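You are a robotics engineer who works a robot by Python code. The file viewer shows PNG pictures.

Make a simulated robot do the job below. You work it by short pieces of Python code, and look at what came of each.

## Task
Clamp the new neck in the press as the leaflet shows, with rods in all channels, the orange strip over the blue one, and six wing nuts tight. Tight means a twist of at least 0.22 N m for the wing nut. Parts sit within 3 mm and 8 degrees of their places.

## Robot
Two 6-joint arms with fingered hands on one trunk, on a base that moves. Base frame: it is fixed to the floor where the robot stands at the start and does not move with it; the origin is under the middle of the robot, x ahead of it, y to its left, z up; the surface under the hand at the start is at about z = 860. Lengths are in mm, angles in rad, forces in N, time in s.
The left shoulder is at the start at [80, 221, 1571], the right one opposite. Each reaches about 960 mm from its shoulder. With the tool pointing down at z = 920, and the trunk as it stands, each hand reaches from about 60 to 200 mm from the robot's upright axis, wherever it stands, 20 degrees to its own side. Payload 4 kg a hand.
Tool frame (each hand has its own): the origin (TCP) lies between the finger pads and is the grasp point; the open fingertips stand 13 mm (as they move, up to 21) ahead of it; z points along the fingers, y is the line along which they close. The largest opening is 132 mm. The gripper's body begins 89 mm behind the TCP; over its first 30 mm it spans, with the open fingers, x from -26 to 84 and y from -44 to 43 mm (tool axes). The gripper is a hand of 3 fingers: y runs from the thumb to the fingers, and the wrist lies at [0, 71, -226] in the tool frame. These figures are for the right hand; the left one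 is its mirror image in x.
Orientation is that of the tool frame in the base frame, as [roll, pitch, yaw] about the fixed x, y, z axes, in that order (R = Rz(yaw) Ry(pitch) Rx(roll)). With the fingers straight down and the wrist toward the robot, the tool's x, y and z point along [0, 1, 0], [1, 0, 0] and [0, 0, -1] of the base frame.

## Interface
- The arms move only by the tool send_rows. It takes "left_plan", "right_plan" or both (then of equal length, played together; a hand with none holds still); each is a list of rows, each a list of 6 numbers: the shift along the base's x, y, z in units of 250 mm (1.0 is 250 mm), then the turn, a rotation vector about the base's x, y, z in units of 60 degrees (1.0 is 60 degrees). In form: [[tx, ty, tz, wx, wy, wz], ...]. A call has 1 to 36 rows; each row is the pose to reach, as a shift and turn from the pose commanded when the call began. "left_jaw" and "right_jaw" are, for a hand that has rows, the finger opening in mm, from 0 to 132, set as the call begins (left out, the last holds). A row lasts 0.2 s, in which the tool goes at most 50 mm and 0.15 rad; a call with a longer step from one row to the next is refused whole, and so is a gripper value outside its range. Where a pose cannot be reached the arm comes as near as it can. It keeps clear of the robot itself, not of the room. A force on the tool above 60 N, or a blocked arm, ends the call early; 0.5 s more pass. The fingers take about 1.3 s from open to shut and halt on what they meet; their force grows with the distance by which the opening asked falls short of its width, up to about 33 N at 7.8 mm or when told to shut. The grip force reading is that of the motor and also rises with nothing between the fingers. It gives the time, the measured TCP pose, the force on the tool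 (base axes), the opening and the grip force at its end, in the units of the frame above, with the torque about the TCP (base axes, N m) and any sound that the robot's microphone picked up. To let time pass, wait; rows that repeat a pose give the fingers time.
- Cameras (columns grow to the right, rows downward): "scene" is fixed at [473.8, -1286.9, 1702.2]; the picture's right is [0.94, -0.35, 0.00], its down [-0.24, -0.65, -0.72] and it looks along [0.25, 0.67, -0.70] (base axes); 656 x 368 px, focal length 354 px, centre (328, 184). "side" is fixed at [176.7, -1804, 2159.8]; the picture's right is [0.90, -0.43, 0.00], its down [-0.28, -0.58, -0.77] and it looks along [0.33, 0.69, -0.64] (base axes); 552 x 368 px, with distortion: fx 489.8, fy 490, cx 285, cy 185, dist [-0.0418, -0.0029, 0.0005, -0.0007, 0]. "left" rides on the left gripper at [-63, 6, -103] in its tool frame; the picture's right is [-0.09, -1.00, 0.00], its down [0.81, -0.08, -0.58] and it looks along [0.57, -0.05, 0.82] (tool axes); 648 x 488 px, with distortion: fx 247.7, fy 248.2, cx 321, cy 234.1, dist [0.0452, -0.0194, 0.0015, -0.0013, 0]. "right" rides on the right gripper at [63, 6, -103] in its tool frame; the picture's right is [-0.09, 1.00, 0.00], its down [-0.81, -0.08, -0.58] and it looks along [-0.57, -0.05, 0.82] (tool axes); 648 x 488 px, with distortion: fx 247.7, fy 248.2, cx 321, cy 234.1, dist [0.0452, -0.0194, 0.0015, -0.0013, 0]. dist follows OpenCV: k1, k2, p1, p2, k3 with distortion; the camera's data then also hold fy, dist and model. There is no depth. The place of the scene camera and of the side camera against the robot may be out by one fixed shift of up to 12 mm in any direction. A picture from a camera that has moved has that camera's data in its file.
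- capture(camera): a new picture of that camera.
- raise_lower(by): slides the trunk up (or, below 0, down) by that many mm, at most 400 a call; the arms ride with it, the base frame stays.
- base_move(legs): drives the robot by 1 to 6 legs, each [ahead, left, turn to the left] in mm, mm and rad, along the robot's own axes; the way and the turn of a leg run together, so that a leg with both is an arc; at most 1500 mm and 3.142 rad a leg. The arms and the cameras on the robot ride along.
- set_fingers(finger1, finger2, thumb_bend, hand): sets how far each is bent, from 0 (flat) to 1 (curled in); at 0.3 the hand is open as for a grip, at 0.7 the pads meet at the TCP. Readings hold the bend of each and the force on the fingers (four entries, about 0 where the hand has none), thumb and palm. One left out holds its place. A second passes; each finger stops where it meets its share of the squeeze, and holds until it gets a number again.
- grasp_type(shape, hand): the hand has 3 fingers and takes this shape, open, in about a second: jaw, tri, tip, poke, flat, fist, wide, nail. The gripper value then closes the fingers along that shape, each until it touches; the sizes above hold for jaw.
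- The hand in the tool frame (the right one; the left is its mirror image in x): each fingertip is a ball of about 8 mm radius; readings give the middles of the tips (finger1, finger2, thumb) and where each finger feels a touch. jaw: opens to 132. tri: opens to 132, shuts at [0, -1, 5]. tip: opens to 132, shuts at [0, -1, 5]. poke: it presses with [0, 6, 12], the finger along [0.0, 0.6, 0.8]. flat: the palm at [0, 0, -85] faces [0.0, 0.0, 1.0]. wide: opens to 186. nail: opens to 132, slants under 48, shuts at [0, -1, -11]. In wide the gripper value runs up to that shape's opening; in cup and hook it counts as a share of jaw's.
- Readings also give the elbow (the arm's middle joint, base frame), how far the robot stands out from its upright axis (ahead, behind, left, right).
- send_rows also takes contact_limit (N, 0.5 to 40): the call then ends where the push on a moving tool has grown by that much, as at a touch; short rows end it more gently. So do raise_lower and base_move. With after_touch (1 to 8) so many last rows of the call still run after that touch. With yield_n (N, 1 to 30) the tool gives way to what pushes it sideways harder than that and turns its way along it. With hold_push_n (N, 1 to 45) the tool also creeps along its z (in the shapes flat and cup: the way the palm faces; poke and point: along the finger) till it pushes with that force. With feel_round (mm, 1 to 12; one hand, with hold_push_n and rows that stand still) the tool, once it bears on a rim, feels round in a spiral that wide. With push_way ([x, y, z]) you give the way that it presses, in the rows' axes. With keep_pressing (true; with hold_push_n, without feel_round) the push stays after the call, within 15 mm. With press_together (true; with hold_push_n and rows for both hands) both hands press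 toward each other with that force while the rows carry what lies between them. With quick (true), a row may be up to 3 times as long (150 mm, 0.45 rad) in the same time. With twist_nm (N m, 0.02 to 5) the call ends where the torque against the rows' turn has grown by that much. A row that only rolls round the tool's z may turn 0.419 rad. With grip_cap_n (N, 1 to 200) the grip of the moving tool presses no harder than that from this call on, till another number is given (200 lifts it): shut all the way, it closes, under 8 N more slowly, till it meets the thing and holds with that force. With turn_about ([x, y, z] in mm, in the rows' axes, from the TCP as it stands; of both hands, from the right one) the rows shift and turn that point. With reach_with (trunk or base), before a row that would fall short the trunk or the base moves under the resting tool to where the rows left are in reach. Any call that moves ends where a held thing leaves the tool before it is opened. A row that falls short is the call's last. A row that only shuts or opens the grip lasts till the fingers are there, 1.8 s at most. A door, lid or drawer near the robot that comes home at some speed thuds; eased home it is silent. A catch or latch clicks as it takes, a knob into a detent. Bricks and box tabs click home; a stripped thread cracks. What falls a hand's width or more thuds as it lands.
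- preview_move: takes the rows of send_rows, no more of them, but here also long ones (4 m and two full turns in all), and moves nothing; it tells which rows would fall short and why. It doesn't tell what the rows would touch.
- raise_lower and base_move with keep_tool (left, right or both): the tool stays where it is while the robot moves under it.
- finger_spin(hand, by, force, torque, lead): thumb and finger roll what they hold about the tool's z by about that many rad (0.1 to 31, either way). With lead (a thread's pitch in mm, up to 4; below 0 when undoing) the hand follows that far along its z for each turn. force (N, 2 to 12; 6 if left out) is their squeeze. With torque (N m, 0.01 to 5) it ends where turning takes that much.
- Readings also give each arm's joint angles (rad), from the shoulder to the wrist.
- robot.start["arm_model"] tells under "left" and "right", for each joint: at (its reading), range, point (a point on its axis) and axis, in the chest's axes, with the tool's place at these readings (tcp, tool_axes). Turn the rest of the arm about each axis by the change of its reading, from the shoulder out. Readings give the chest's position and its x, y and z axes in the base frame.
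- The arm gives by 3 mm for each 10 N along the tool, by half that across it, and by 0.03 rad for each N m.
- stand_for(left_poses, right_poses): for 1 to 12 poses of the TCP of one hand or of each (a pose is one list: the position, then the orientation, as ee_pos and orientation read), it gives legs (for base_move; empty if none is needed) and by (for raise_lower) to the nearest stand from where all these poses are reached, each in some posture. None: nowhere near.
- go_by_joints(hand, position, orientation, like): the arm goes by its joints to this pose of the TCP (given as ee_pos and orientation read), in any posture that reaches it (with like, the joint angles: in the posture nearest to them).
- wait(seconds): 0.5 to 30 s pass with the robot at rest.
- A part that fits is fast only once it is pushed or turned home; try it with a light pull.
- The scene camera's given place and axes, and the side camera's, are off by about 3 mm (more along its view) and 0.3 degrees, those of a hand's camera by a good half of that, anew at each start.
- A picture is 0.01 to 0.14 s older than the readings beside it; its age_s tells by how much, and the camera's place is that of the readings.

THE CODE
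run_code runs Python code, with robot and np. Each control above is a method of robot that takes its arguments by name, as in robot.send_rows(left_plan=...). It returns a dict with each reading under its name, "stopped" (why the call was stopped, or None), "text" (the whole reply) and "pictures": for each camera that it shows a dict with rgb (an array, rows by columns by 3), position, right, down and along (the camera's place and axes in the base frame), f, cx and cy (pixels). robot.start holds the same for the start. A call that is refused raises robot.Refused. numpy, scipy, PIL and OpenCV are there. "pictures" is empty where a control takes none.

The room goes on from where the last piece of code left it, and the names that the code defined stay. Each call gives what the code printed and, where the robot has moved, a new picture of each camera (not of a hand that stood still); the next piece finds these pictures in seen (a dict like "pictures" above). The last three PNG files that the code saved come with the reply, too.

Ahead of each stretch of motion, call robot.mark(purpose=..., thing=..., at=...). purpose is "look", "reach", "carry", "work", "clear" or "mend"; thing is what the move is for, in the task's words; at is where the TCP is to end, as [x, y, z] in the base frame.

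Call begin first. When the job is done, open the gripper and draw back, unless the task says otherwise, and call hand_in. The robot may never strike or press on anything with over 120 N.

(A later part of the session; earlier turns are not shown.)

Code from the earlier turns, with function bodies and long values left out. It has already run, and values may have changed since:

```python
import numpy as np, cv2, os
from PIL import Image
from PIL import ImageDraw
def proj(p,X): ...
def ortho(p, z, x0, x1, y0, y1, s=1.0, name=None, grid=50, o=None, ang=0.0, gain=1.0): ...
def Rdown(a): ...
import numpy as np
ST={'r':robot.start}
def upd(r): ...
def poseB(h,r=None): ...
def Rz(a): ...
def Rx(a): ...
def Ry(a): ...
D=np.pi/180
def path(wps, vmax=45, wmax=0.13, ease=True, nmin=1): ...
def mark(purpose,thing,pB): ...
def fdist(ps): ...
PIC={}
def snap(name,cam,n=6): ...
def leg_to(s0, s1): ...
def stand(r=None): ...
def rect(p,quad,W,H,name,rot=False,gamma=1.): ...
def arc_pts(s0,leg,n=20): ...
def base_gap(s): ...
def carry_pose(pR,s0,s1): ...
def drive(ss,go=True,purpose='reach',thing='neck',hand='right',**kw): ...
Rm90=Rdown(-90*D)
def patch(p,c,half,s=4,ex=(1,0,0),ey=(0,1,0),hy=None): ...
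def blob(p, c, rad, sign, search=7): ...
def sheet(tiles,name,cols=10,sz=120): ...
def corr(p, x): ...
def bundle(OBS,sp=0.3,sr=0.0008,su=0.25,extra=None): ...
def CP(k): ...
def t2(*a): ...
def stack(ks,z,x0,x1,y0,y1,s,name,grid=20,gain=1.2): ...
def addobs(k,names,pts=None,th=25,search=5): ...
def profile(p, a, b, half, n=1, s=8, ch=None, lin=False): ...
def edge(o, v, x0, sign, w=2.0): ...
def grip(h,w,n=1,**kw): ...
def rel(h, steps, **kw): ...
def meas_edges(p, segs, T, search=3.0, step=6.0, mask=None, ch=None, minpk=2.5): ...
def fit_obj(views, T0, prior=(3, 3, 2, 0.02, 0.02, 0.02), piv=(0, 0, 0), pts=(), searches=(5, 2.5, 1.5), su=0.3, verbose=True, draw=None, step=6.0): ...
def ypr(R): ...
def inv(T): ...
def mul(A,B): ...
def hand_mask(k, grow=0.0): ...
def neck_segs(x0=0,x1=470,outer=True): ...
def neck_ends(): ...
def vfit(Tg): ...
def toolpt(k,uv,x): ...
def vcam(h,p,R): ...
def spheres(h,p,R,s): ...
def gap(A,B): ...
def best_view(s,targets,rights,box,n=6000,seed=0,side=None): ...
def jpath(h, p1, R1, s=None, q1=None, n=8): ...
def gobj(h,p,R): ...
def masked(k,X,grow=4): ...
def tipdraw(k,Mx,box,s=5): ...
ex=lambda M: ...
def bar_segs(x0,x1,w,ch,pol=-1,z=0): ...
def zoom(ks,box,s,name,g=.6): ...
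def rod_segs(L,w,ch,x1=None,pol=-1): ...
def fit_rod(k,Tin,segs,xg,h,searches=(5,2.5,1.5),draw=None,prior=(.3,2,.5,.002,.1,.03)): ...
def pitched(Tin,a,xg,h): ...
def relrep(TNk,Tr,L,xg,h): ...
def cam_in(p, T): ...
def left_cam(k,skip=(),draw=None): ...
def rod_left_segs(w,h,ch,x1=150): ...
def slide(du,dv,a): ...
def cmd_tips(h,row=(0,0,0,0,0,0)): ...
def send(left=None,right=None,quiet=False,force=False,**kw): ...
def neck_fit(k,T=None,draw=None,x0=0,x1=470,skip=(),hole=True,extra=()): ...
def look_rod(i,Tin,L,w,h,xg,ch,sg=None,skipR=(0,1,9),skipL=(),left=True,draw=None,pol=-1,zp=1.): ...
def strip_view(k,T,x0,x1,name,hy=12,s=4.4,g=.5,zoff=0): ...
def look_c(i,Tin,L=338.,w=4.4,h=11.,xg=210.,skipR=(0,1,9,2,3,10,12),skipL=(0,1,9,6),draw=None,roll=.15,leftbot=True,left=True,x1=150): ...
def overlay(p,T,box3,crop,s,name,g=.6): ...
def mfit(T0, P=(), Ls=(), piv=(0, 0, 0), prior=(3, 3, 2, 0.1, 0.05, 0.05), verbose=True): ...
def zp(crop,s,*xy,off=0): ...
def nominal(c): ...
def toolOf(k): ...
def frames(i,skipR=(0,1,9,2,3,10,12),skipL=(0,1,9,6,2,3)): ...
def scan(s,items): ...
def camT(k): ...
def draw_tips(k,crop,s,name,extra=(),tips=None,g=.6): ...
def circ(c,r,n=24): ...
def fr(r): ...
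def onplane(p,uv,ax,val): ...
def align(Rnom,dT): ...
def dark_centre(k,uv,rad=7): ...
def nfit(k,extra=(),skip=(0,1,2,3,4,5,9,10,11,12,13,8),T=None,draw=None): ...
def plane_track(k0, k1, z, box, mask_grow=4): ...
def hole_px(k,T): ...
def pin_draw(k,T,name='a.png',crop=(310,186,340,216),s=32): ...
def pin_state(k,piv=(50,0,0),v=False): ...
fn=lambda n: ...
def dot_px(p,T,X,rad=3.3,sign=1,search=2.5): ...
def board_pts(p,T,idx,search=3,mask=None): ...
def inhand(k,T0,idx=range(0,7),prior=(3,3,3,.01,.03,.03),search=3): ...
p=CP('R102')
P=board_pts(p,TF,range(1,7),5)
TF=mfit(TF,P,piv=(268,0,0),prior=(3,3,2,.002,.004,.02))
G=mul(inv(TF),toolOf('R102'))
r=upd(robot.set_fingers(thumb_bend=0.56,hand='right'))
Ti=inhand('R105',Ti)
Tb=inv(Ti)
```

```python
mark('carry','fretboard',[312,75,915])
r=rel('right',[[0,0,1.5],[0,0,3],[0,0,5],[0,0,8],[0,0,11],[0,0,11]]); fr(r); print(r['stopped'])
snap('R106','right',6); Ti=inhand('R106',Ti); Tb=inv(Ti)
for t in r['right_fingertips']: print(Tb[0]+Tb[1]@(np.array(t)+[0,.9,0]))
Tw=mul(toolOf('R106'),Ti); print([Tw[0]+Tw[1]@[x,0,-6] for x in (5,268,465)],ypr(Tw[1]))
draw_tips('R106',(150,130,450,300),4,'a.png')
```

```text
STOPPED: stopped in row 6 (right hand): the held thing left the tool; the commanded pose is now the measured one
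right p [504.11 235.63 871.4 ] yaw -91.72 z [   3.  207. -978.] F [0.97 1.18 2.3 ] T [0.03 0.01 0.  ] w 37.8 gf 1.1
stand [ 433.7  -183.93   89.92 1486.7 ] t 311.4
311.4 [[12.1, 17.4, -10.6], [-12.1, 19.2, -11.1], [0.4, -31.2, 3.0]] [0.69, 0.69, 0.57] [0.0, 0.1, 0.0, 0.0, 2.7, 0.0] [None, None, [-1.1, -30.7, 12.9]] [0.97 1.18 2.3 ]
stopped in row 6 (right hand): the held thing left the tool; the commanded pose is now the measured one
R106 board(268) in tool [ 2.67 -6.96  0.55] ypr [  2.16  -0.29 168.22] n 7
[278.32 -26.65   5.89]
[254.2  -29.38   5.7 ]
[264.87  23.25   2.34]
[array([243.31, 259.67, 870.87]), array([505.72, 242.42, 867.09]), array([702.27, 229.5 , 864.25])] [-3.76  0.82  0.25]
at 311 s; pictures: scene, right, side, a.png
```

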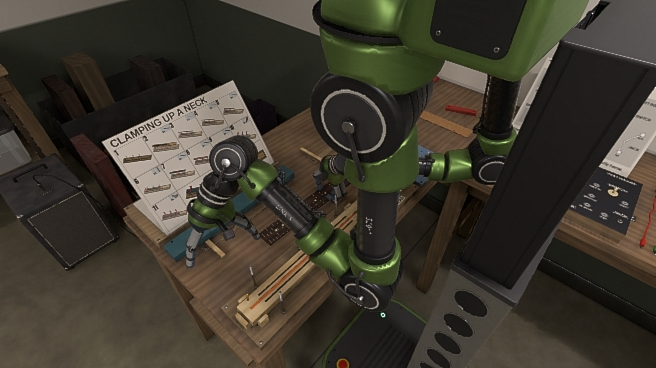

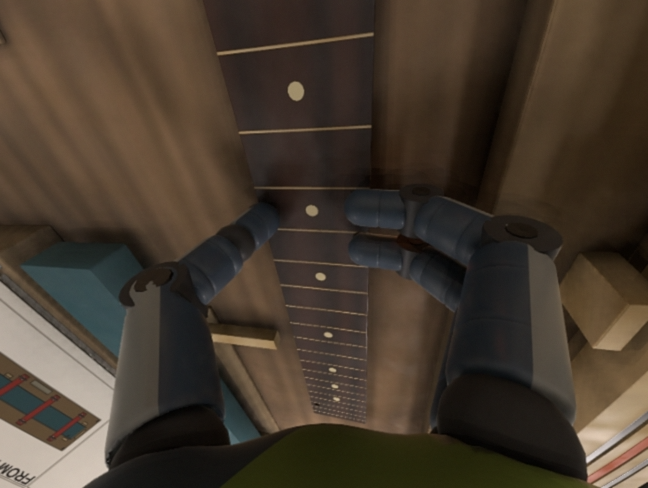

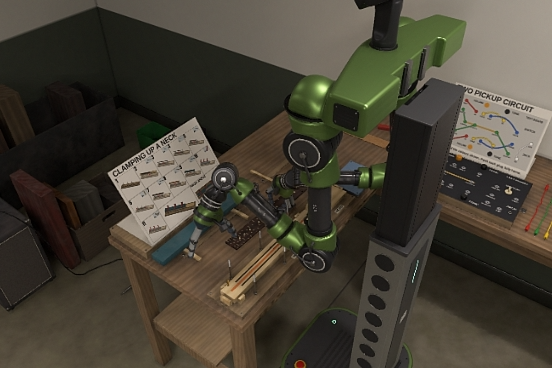

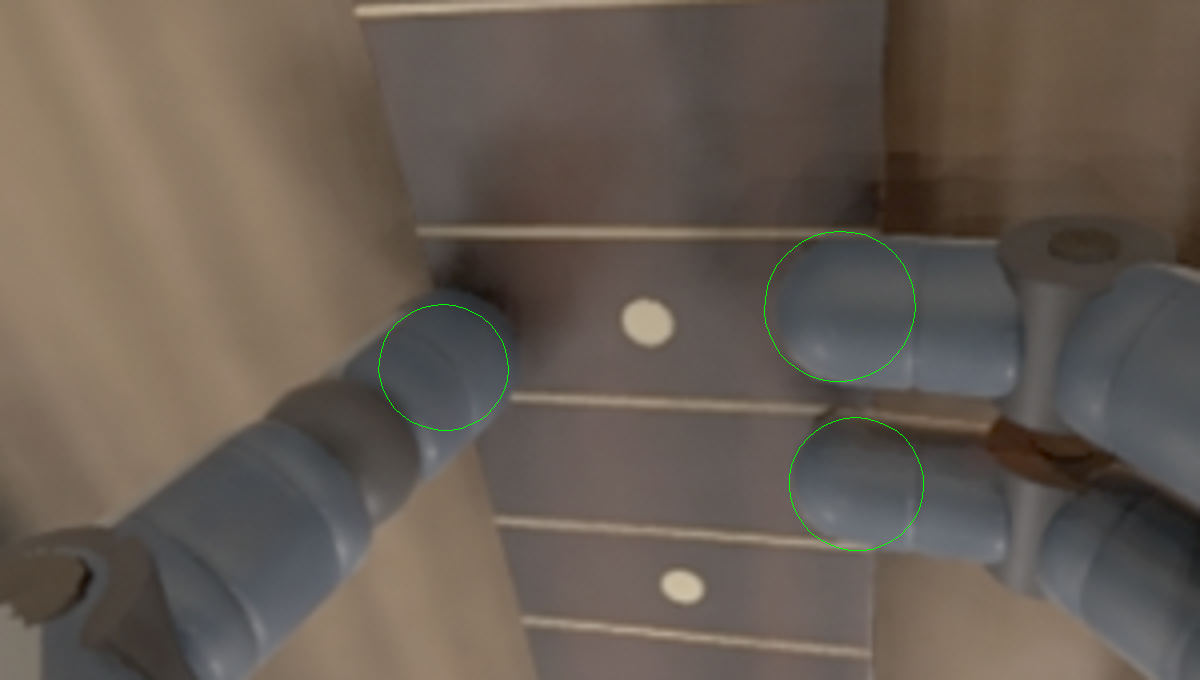

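```python
def sideview(k,x,tip,y0=-10,y1=100):
    p=camT(k); ys=np.arange(y0,y1,1/6); zs=np.arange(-70,22,1/6); Y,Z=np.meshgrid(ys,zs); uv=proj(p,np.stack([np.full_like(Y,x),Y,Z],-1)).astype(np.float32)
    im=cv2.remap(p['rgb'],uv[...,0],uv[...,1],cv2.INTER_CUBIC); I=Image.fromarray((255*(im/255.)**.55).astype(np.uint8)); d=ImageDraw.Draw(I,'RGBA')
    for y in range(y0,y1,10): d.line([((y-y0)*6,0),((y-y0)*6,600)],fill=(0,255,255,60)); d.text(((y-y0)*6+2,2),str(y),fill=(255,255,0))
    for z in range(-70,22,10): d.line([(0,(z+70)*6),(700,(z+70)*6)],fill=(0,255,255,60)); d.text((2,(z+70)*6+2),str(z),fill=(255,255,0))
    t=PIC[k]['st']['right_fingertips'][tip]; cx,cz=(t[1]-y0)*6,(t[2]+70)*6; d.ellipse([cx-48,cz-48,cx+48,cz+48],outline=(0,255,0))
    return np.array(I)
ims=[sideview('R74',-3.5,1),sideview('R84',-3.5,1),sideview('R62',8.5,2,-90,20),sideview('R102',8.5,2,-90,20)]
Image.fromarray(np.concatenate([np.concatenate(ims[:2],1),np.concatenate(ims[2:],1)],0)).save('a.png')
snap('R107','right',6); p=CP('R107'); T0=(np.array([238,260.5,866.4]),Rz(-3.8*D))
for sr in (6,3): P=board_pts(p,T0,range(1,7),sr); T0=mfit(T0,P,piv=(268,0,0),prior=(3,3,2,.002,.004,.02))
TF=T0; print(TF[0],ypr(TF[1]))
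zoom(['R53','R97','R102'],(190,180,420,280),2.1,'b.png',g=.5)
```

```text
res/sig [-0.6 -0.3  0.8  0.2 -0.3  0.1 -0.2 -0.1  0.4 -0.  -0.2  0. ] 
  dx [-0.19 -1.12  0.73] drot [-0.    0.06  1.92]  sd [0.06 0.06 0.15 0.11 0.06 0.03]
  res/sig [-0.6 -0.3  0.8  0.3 -0.3  0.1 -0.2 -0.1  0.4 -0.  -0.2  0. ] 
  dx [-0.    0.   -0.01] drot [-0.  0.  0.]  sd [0.06 0.06 0.15 0.11 0.06 0.03]
[237.29 250.42 867.43] [-1.88  0.07  0.  ]
at 311 s; pictures: a.png, b.png
```

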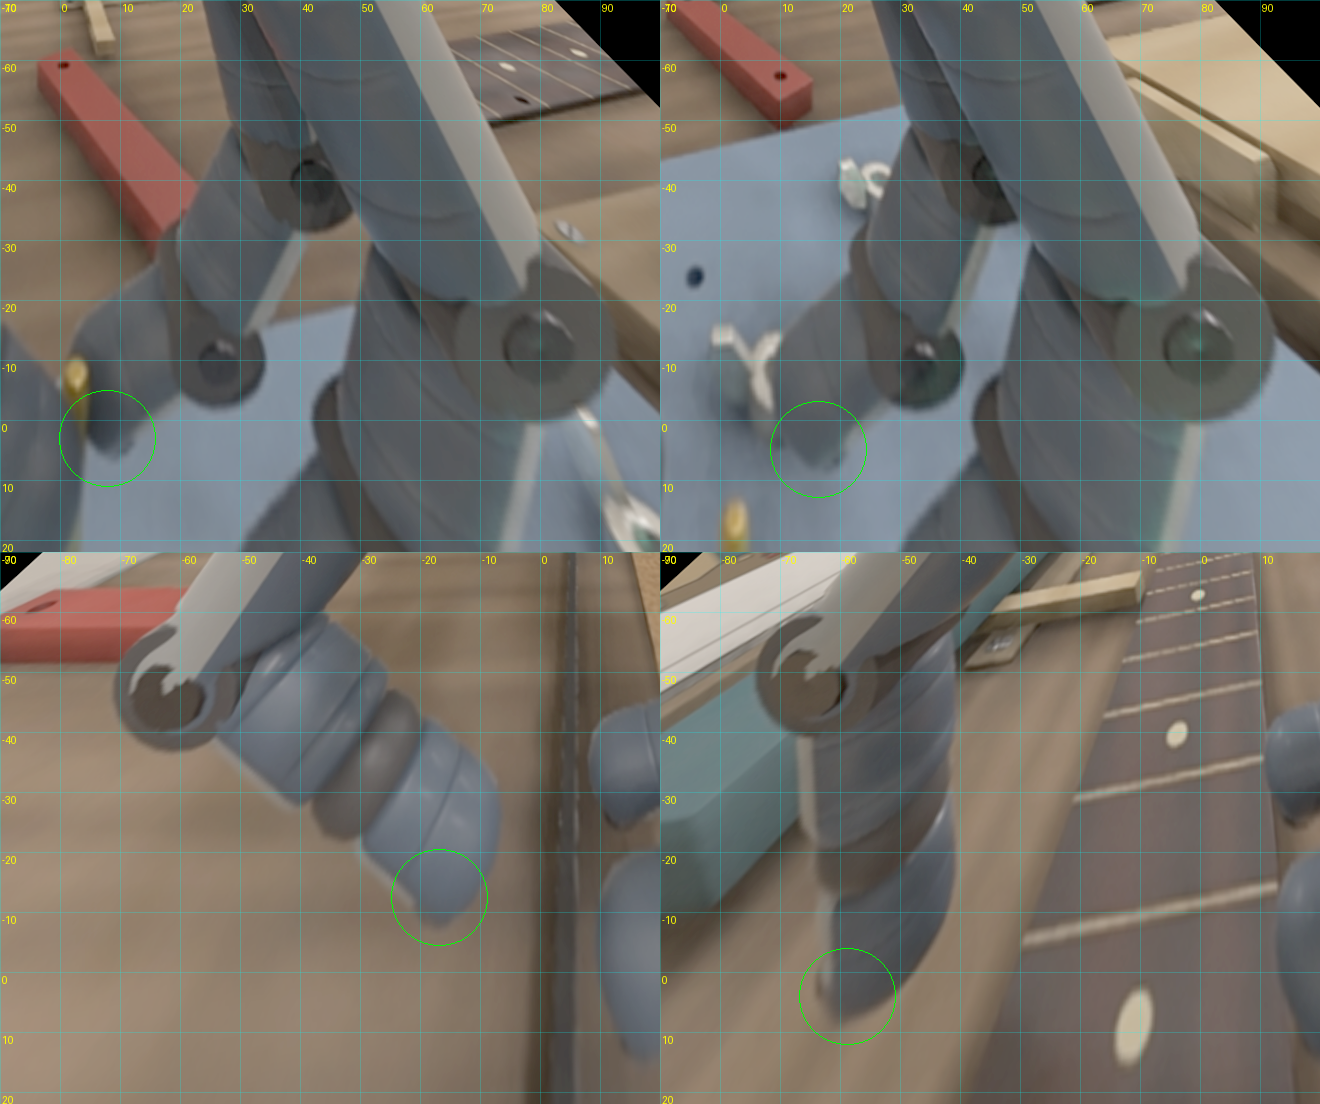

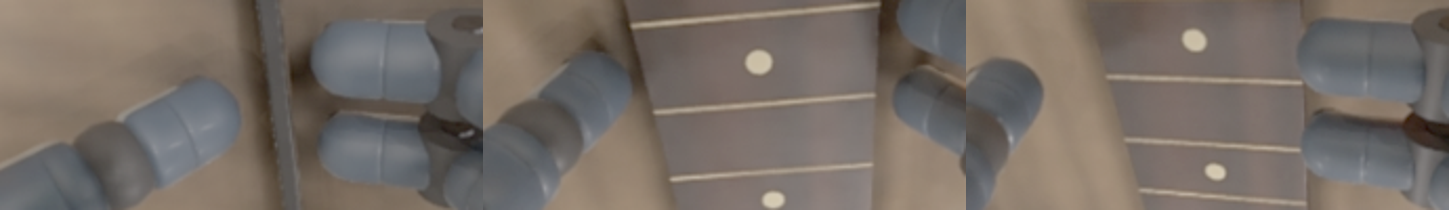

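```python
mark('mend','fretboard',[503,242,882])
p,R=poseB('right'); cF=TF[0]+TF[1]@[266,0,0]; RF=Rz(-1.88*D)@Rm90
ps=path([(p,R),(p+[0,1,14],R),(np.array([cF[0],cF[1],903.]),RF)],vmax=10,wmax=.08)
r=send(right=ps)
r=upd(robot.grasp_type(shape='flat',hand='right')); fr(r); print(r['right_width'])
r=upd(robot.wait(seconds=0.5)); fr(r); print(r['right_width'])
snap('R108','right',4); draw_tips('R108',(100,100,600,400),2.5,'a.png')
```

```text
right p [502.46 241.05 903.  ] yaw -91.74 z [   -1.     4. -1000.] F [ 0.56 -0.86 -0.3 ] T [-0.02 -0.01 -0.03] w 36.0 gf 0.1
stand [ 433.67 -183.57   89.92 1486.7 ] t 313.1
314.0 [[11.8, 23.4, 16.3], [-12.6, 23.0, 15.8], [-0.7, 20.9, 2.0]] [0.57, 0.57, 0.0] [0.1, 0.0, 0.0, 0.1, 0.0, 0.1] None [-0.63 -0.12  0.  ]
0.1
314.5 [[12.2, 24.8, 15.6], [-12.2, 25.7, 15.9], [0.2, 23.2, 0.8]] [0.56, 0.56, 0.0] [0.0, 0.1, 0.0, 0.1, 0.0, 0.1] None [-0.62  0.33 -0.9 ]
0.1
at 314 s; pictures: scene, right, side, a.png
```

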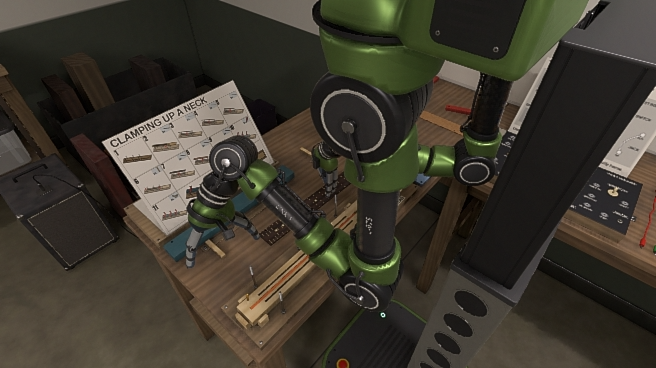

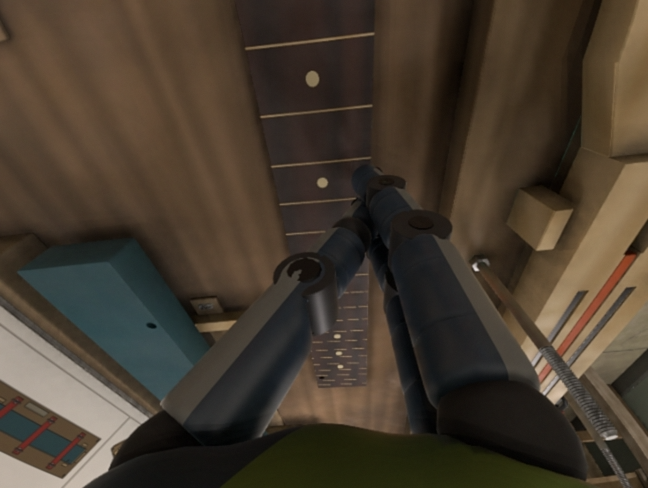

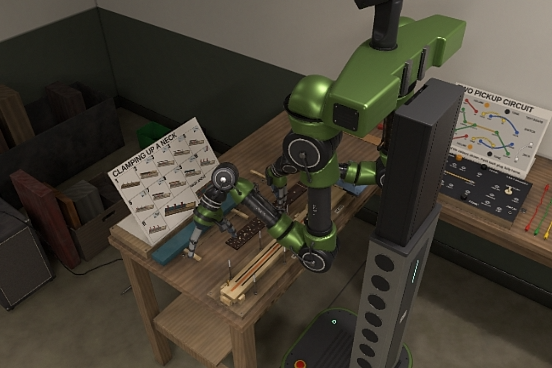

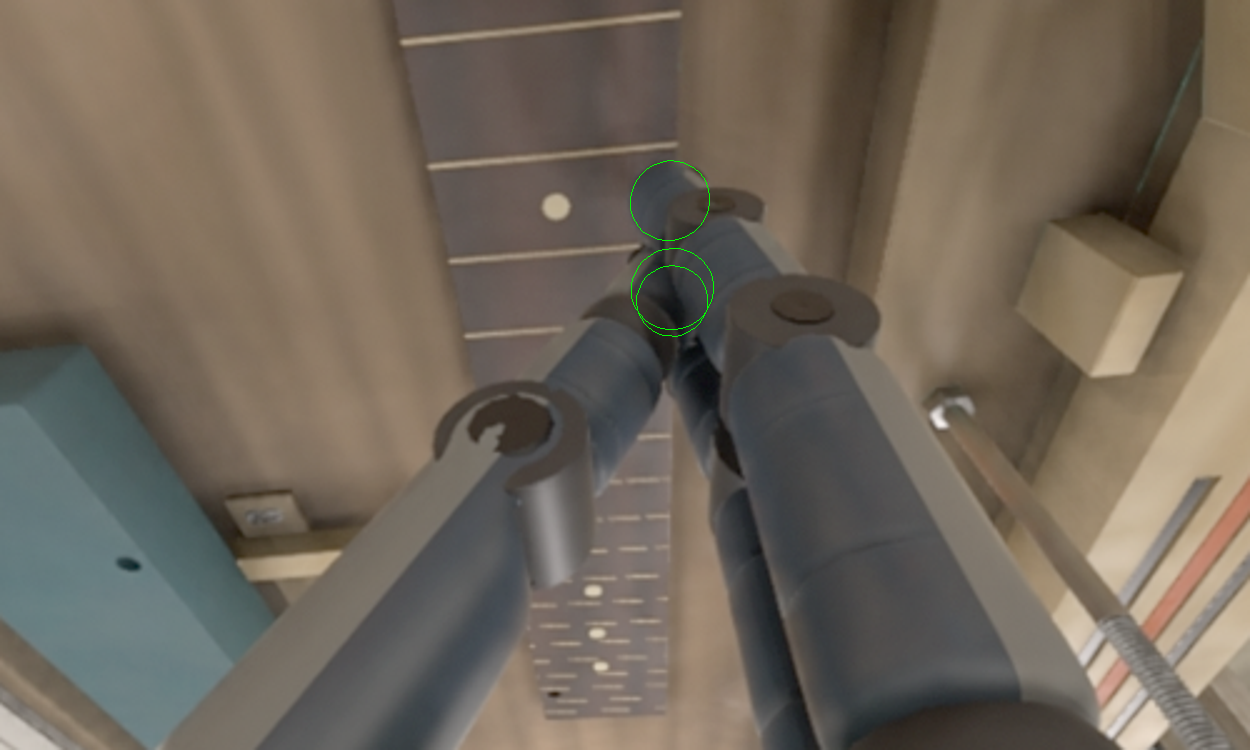

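```python
import inspect
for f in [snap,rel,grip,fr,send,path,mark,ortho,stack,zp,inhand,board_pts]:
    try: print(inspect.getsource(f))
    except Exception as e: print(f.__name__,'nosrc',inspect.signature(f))
r=ST['r']
print(r['text'])
snap('R109','right',3); snap('S109','scene',3); snap('L109','left',3)
from PIL import Image
for k in ['R109','S109']:
    im=PIC[k]['rgb']; Image.fromarray(np.clip(im,0,255).astype(np.uint8)).resize((im.shape[1]*2,im.shape[0]*2),Image.LANCZOS).save(k+'.png')
```

```text
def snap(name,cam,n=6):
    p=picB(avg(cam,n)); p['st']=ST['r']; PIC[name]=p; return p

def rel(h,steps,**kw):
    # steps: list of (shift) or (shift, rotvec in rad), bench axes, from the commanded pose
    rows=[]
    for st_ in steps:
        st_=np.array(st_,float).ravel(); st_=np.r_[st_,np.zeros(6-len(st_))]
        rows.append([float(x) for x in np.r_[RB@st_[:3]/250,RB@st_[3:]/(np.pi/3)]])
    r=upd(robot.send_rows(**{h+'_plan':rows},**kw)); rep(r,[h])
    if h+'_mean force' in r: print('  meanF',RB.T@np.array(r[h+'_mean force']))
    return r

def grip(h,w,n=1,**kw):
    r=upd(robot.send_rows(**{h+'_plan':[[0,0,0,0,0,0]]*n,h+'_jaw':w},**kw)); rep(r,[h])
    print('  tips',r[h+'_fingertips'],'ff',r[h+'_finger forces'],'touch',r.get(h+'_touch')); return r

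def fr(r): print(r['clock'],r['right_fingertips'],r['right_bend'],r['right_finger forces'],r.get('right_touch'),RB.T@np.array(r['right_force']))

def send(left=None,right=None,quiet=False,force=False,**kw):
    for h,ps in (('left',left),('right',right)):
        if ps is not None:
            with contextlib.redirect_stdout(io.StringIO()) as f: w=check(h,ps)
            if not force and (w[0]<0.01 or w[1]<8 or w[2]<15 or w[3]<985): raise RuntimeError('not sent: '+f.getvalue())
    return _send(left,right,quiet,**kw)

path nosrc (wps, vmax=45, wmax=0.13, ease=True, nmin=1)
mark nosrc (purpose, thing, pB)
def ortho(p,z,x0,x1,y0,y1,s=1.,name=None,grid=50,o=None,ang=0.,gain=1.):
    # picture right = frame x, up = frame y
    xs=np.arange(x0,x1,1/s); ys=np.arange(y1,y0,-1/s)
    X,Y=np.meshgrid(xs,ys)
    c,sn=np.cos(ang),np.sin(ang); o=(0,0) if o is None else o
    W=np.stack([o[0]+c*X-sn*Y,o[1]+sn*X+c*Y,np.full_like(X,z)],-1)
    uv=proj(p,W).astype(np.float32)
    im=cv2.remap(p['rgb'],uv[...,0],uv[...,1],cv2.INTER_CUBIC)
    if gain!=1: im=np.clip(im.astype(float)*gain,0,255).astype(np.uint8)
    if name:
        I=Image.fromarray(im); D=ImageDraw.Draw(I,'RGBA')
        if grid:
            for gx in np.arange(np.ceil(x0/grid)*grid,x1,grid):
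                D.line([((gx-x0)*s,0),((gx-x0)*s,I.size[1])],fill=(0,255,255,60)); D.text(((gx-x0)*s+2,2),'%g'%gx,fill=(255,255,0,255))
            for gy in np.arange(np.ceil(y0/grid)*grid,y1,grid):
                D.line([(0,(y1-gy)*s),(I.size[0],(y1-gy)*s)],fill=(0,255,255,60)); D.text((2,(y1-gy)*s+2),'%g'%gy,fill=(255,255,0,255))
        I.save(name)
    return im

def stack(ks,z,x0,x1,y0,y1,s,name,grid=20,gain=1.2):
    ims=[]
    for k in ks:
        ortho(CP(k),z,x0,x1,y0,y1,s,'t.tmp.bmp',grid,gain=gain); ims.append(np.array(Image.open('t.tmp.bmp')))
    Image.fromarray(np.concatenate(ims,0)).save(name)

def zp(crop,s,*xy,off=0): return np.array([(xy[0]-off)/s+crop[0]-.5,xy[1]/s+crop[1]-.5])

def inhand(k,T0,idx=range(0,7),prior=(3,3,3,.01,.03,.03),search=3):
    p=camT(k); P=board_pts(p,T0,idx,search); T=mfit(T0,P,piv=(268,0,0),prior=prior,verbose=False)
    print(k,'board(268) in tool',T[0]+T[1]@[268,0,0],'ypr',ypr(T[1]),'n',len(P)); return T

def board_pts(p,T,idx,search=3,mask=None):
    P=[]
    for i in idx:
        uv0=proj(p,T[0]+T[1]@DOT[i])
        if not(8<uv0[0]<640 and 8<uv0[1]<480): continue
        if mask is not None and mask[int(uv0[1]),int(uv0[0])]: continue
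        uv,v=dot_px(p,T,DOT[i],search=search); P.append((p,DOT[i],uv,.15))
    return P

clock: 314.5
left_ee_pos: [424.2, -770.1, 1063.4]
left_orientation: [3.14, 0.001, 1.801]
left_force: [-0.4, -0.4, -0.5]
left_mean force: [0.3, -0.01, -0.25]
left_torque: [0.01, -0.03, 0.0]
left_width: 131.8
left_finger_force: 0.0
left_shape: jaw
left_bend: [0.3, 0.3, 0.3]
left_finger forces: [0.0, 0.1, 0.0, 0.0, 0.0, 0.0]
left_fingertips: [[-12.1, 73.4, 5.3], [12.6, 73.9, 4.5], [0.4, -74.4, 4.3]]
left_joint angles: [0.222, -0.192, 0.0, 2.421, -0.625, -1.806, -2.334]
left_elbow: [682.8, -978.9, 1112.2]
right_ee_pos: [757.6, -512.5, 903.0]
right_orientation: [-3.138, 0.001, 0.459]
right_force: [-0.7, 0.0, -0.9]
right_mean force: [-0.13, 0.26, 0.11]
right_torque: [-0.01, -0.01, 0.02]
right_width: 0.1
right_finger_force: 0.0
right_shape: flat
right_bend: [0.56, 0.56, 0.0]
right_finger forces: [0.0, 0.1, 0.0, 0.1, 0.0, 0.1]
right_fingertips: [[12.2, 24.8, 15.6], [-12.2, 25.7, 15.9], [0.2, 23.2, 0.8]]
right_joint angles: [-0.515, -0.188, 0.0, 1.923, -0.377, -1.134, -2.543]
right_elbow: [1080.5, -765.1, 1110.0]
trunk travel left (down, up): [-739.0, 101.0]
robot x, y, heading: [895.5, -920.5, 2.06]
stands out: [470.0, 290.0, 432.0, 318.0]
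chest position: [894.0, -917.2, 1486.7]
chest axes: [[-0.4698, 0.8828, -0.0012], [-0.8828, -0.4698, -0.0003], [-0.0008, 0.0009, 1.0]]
at 314 s; pictures: R109.png, S109.png
```

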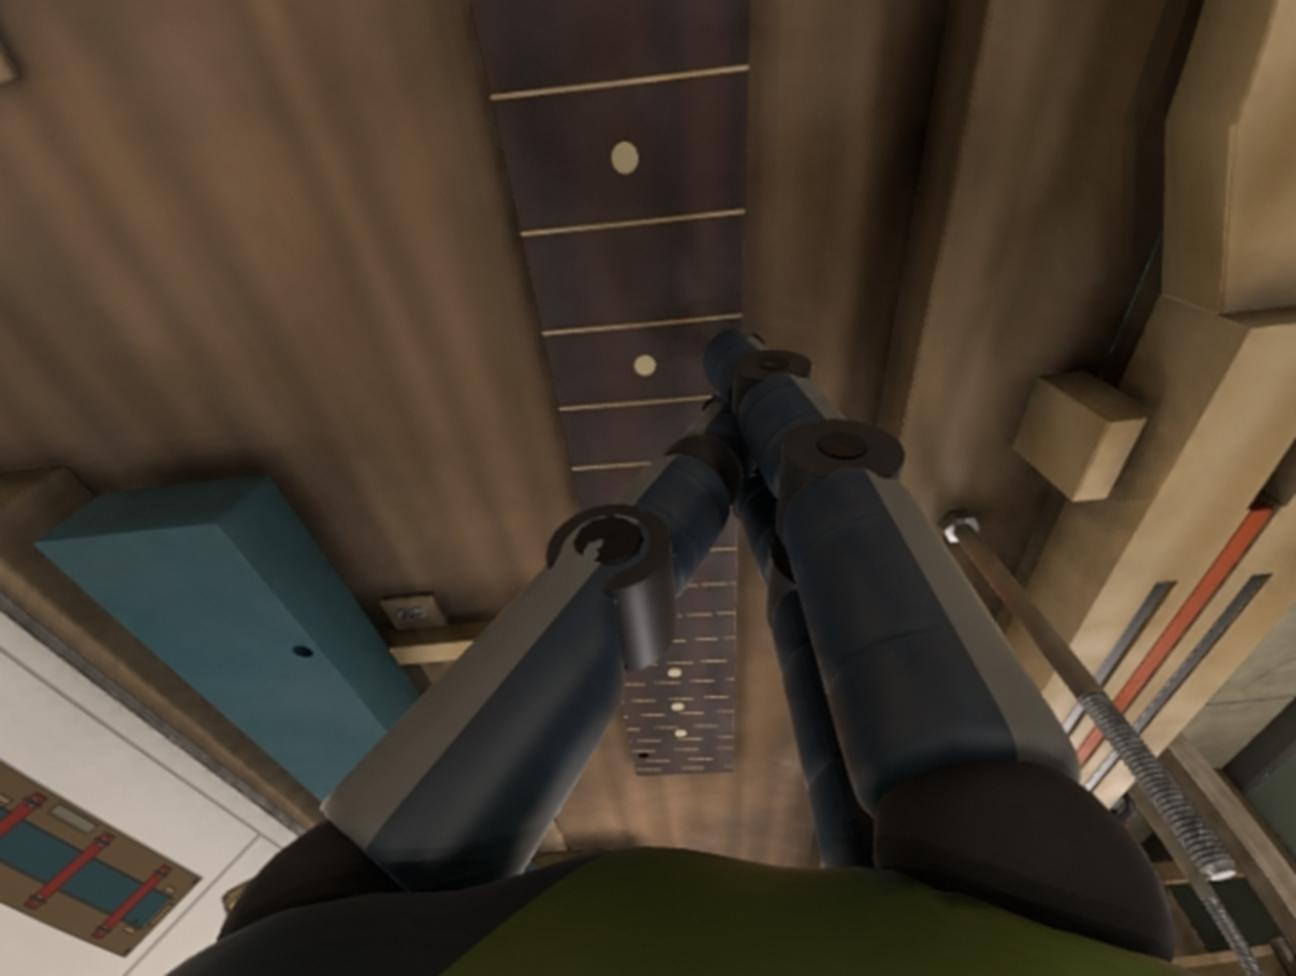

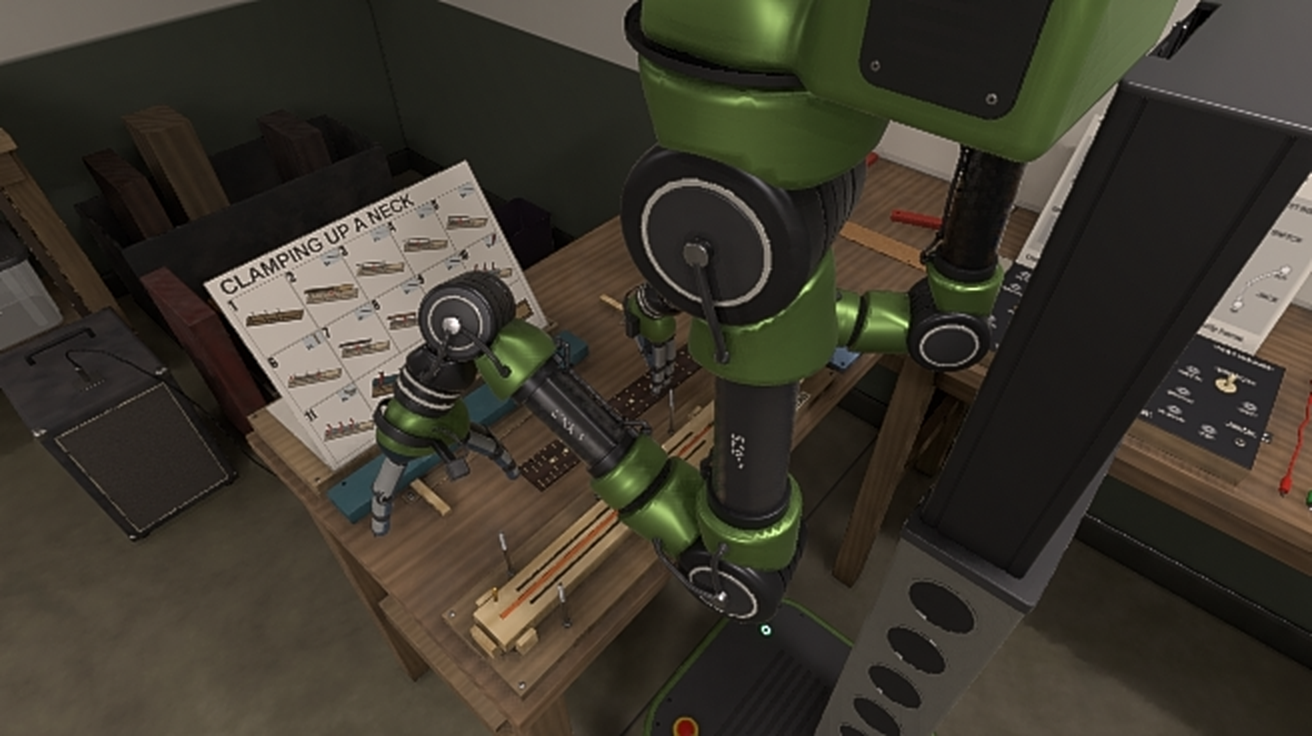

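```python
mark('reach','fretboard',[472,230,885])
r=upd(robot.set_fingers(thumb_bend=0.42,hand='right')); fr(r); print(r['right_shape'],r['right_width'],r['stopped'])
snap('R110','right',4)
ortho(CP('R110'),876,300,700,200,480,3,'o110.png',20,gain=1.3)
print([k for k in PIC])
```

```text
315.9 [[12.2, 15.7, 14.5], [-12.3, 15.7, 15.7], [-0.2, 9.6, 4.9]] [0.61, 0.61, 0.7] [0.1, 0.1, 0.0, 0.1, 0.0, 0.0] None [-0.04  0.14  0.6 ]
fingers 1.8 None
['sc0', 'sd0', 'R0', 'L0', 'R1', 'L1', 'R2', 'L2', 'R3', 'L3', 'R4', 'L4', 'R5', 'L5', 'R6', 'R7', 'R8', 'R9', 'L9', 'R10', 'L10', 'R11', 'L11', 'R12', 'L12', 'R13', 'L13', 'R14', 'L14', 'R15', 'L15', 'R16', 'R17', 'R18', 'R19', 'R20', 'R21', 'R22', 'L22', 'R23', 'L23', 'R24', 'L24', 'R25', 'L25', 'R26', 'L26', 'R27', 'L27', 'R28', 'R29', 'R30', 'R31', 'R32', 'R33', 'R34', 'R35', 'R36', 'R37', 'R38', 'R39', 'R40', 'R41', 'R42', 'R43', 'R44', 'R45', 'R46', 'R47', 'L47', 'R48', 'L48', 'R49', 'L49', 'R50', 'L50', 'R51', 'L51', 'R52', 'R53', 'R54', 'R55', 'R56', 'L56', 'R57', 'L57', 'R58', 'L58', 'R59', 'L59', 'R60', 'L60', 'R61', 'L61', 'R62', 'R63', 'R64', 'L64', 'R65', 'L65', 'R66', 'L66', 'R67', 'L67', 'R68', 'L68', 'R69', 'R70', 'R71', 'R72', 'R73', 'R74', 'R75', 'R76', 'R77', 'R78', 'R79', 'R80', 'R81', 'R82', 'R83', 'R84', 'R85', 'R86', 'R87', 'R88', 'R89', 'R90', 'R91', 'R92', 'R93', 'L93', 'R94', 'R95', 'R96', 'R97', 'R98', 'R99', 'R100', 'L100', 'R101', 'R102', 'R103', 'R104', 'R105', 'R106', 'R107', 'R108', 'R109', 'S109', 'L109', 'R110']
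at 316 s; pictures: scene, side, o110.png
```

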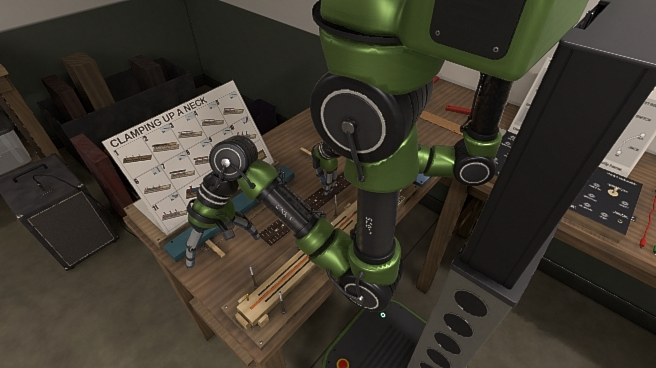

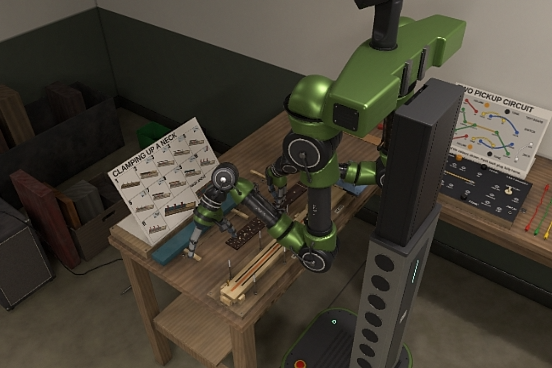

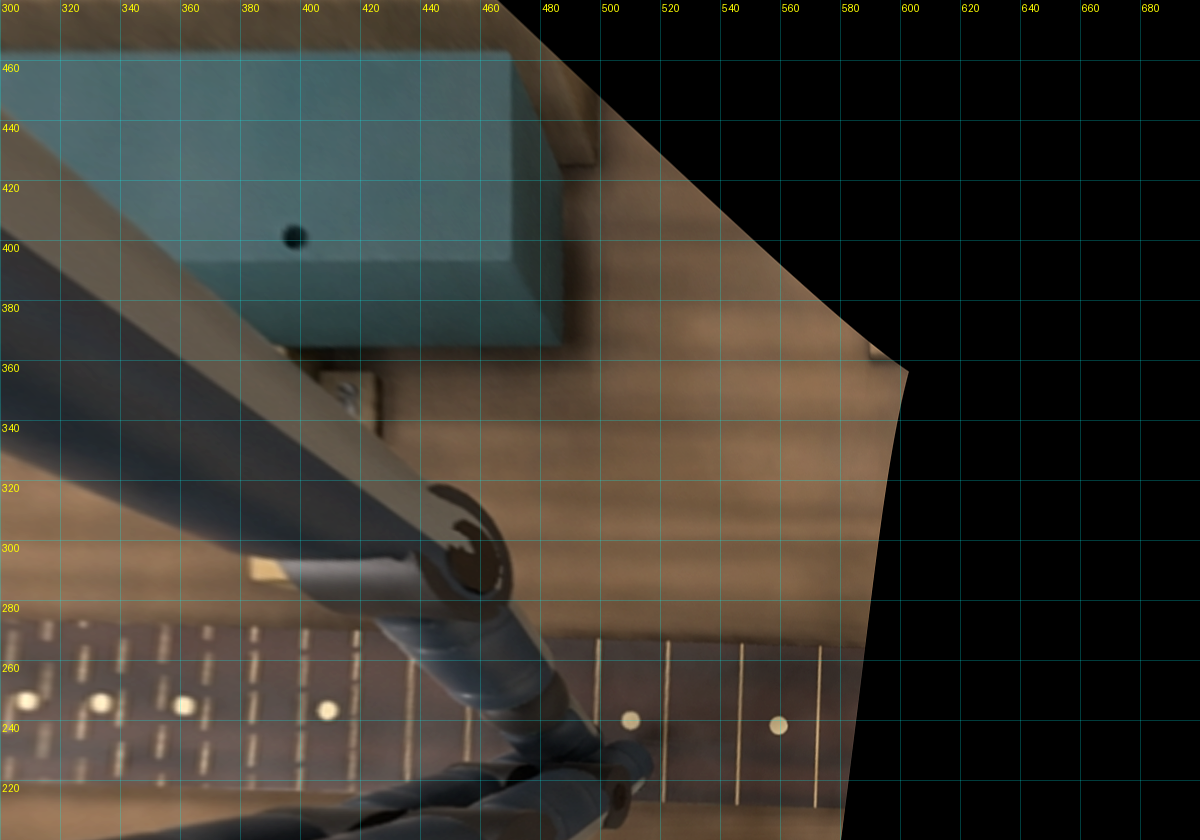

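```python
r=upd(robot.wait(seconds=1.0)); fr(r); print(r['right_shape'],r['right_width'])
snap('R111','right',4)
im=PIC['R111']['rgb']; Image.fromarray(im[120:380,180:480]).resize((1200,1040),Image.LANCZOS).save('R111.png')
```

```text
316.9 [[12.2, 15.7, 14.5], [-12.3, 15.7, 15.7], [0.3, -10.5, 6.2]] [0.61, 0.61, 0.7] [0.1, 0.1, 0.1, 0.0, 0.0, 0.0] None [0.86 0.33 0.4 ]
fingers 15.0
at 317 s; pictures: scene, right, side, R111.png
```

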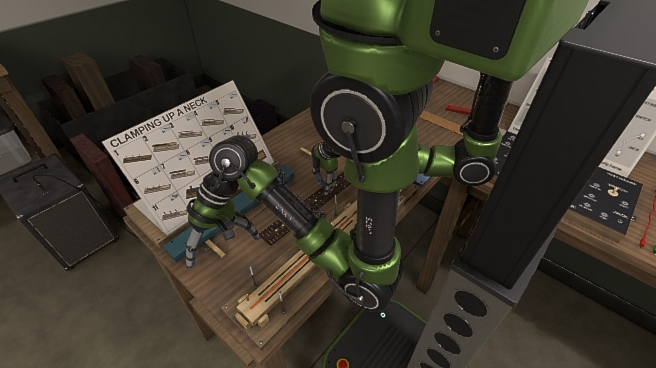

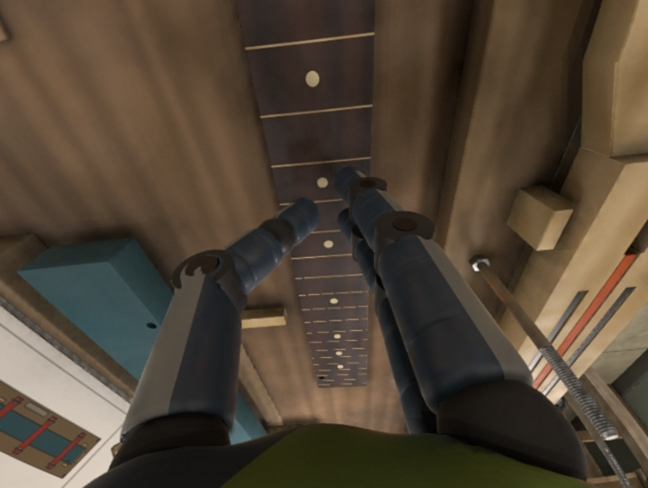

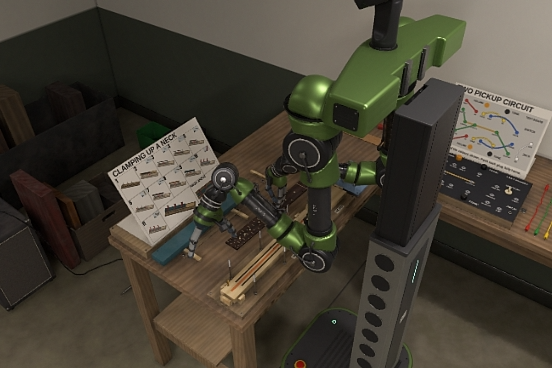

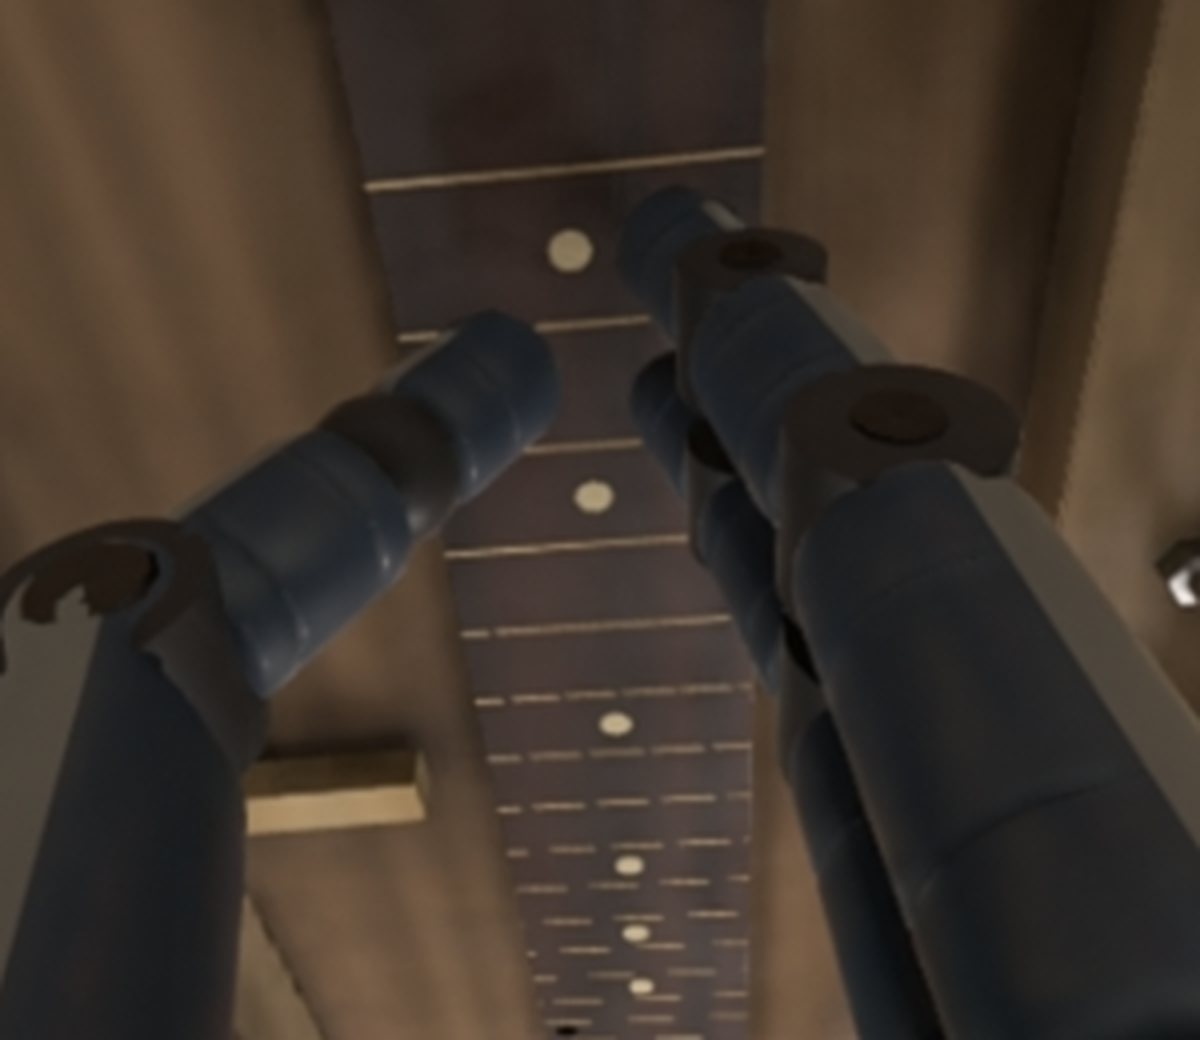

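```python
r=upd(robot.set_fingers(thumb_bend=0.38,hand='right')); fr(r)
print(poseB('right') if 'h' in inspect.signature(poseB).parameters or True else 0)
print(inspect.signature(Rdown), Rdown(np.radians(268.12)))
print(TF)
```

```text
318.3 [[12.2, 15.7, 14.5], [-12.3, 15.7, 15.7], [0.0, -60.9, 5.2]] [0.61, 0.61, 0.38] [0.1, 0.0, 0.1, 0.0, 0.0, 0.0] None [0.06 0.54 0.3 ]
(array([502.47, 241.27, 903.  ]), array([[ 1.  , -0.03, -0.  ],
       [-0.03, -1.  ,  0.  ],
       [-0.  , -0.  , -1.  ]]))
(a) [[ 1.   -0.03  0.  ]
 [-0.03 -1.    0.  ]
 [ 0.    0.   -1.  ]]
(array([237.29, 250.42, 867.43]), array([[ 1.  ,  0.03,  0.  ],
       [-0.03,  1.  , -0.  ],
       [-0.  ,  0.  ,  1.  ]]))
at 318 s; pictures: scene, right, side
```

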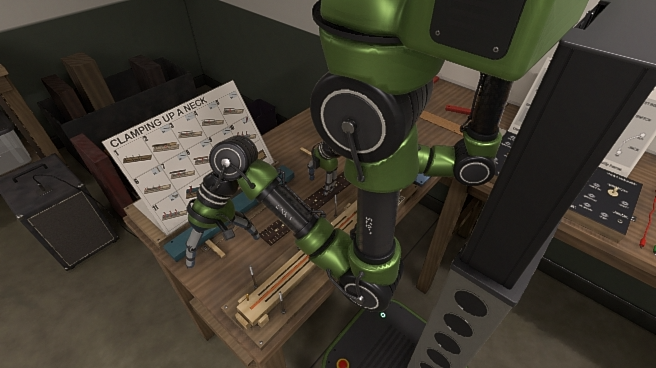

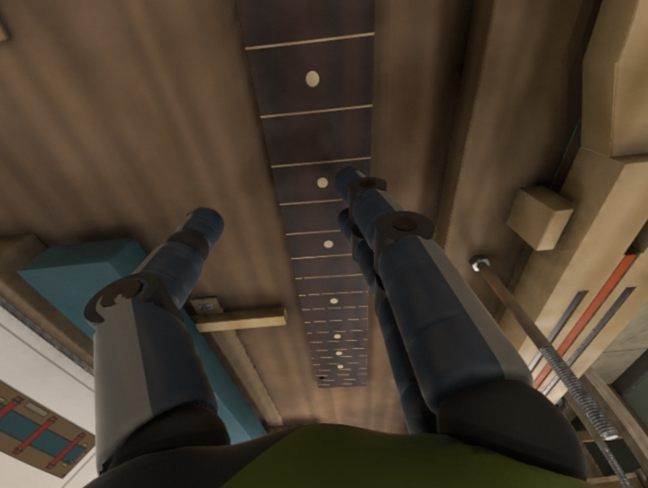

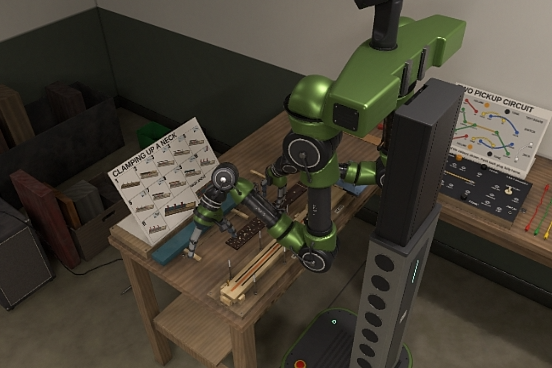

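```python
tips=np.array(ST['r']['right_fingertips'])
Rg=Rdown(np.radians(268.12))@Rx(np.radians(-7.3))@Ry(np.radians(-2.0))
mid=(tips[2]+(tips[0]+tips[1])/2)/2+[0,0.4,0]
c=TF[0]+TF[1]@[235,0,0]
pT=np.array([c[0],c[1],880.])-Rg@mid
print(pT,[pT+Rg@t for t in tips])
p0,R0=poseB('right')
r=send(right=path([(p0,R0),(pT,Rg)],vmax=14)); fr(r)
snap('R112','right',4)
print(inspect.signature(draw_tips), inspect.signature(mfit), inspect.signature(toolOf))
```

```text
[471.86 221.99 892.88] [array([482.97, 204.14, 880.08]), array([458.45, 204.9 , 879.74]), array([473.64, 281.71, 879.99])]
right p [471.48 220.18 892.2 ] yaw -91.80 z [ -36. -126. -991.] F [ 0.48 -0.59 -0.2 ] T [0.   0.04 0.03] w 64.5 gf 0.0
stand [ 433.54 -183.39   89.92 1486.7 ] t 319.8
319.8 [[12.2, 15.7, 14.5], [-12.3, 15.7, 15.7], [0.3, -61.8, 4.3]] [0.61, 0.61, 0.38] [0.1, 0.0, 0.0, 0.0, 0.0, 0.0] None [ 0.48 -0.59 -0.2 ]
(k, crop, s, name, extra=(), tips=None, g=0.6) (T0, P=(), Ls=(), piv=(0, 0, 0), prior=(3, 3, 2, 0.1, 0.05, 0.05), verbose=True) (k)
at 320 s; pictures: scene, right, side
```

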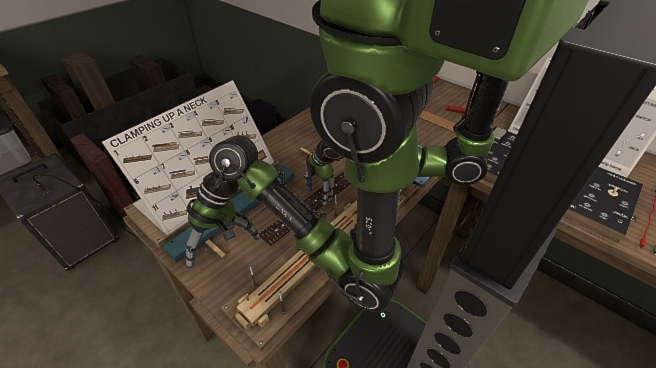

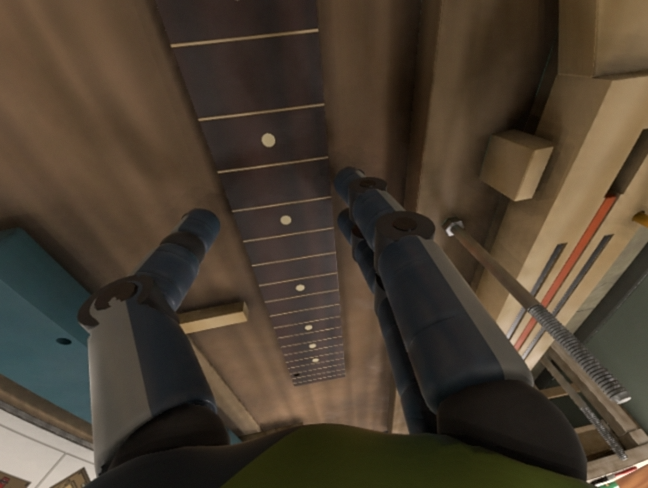

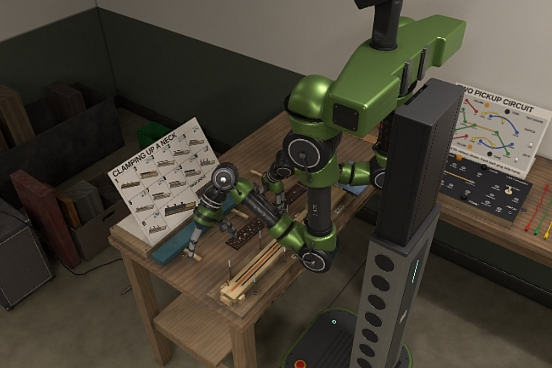

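```python
def board_in_tool(k,Tw,idx=range(0,7),search=4):
    Tt=toolOf(k); T0=mul(inv(Tt),Tw); p=camT(k)
    P=board_pts(p,T0,idx,search); T=mfit(T0,P,piv=(235,0,0),prior=(3,3,3,.02,.02,.01),verbose=True)
    tips=np.array(PIC[k]['st']['right_fingertips'])
    Ti=inv(T); print('tips in board frame',[np.round(Ti[0]+Ti[1]@t,1) for t in tips])
    return T
Tb=board_in_tool('R112',TF,idx=[0,1,2,3,4,5])
print(toolOf('R112'))
```

```text
res/sig [ 0.1  0.1 -0.3 -0.   0.2 -0.   0.1  0.  -0.2  0.   0.1  0. ] 
  dx [ 1.47 -0.14 -0.39] drot [ 0.   -0.05 -0.1 ]  sd [0.15 0.06 0.33 1.15 0.1  0.03]
tips in board frame [array([246.1, -37.4,  13.1]), array([221.6, -37.5,  12.7]), array([234.4,  40.8,  13.8])]
(array([472.27, 222.56, 892.66]), array([[ 1.  , -0.03, -0.03],
       [-0.04, -0.99, -0.13],
       [-0.03,  0.13, -0.99]]))
at 320 s; pictures: none, as the robot has not moved
```

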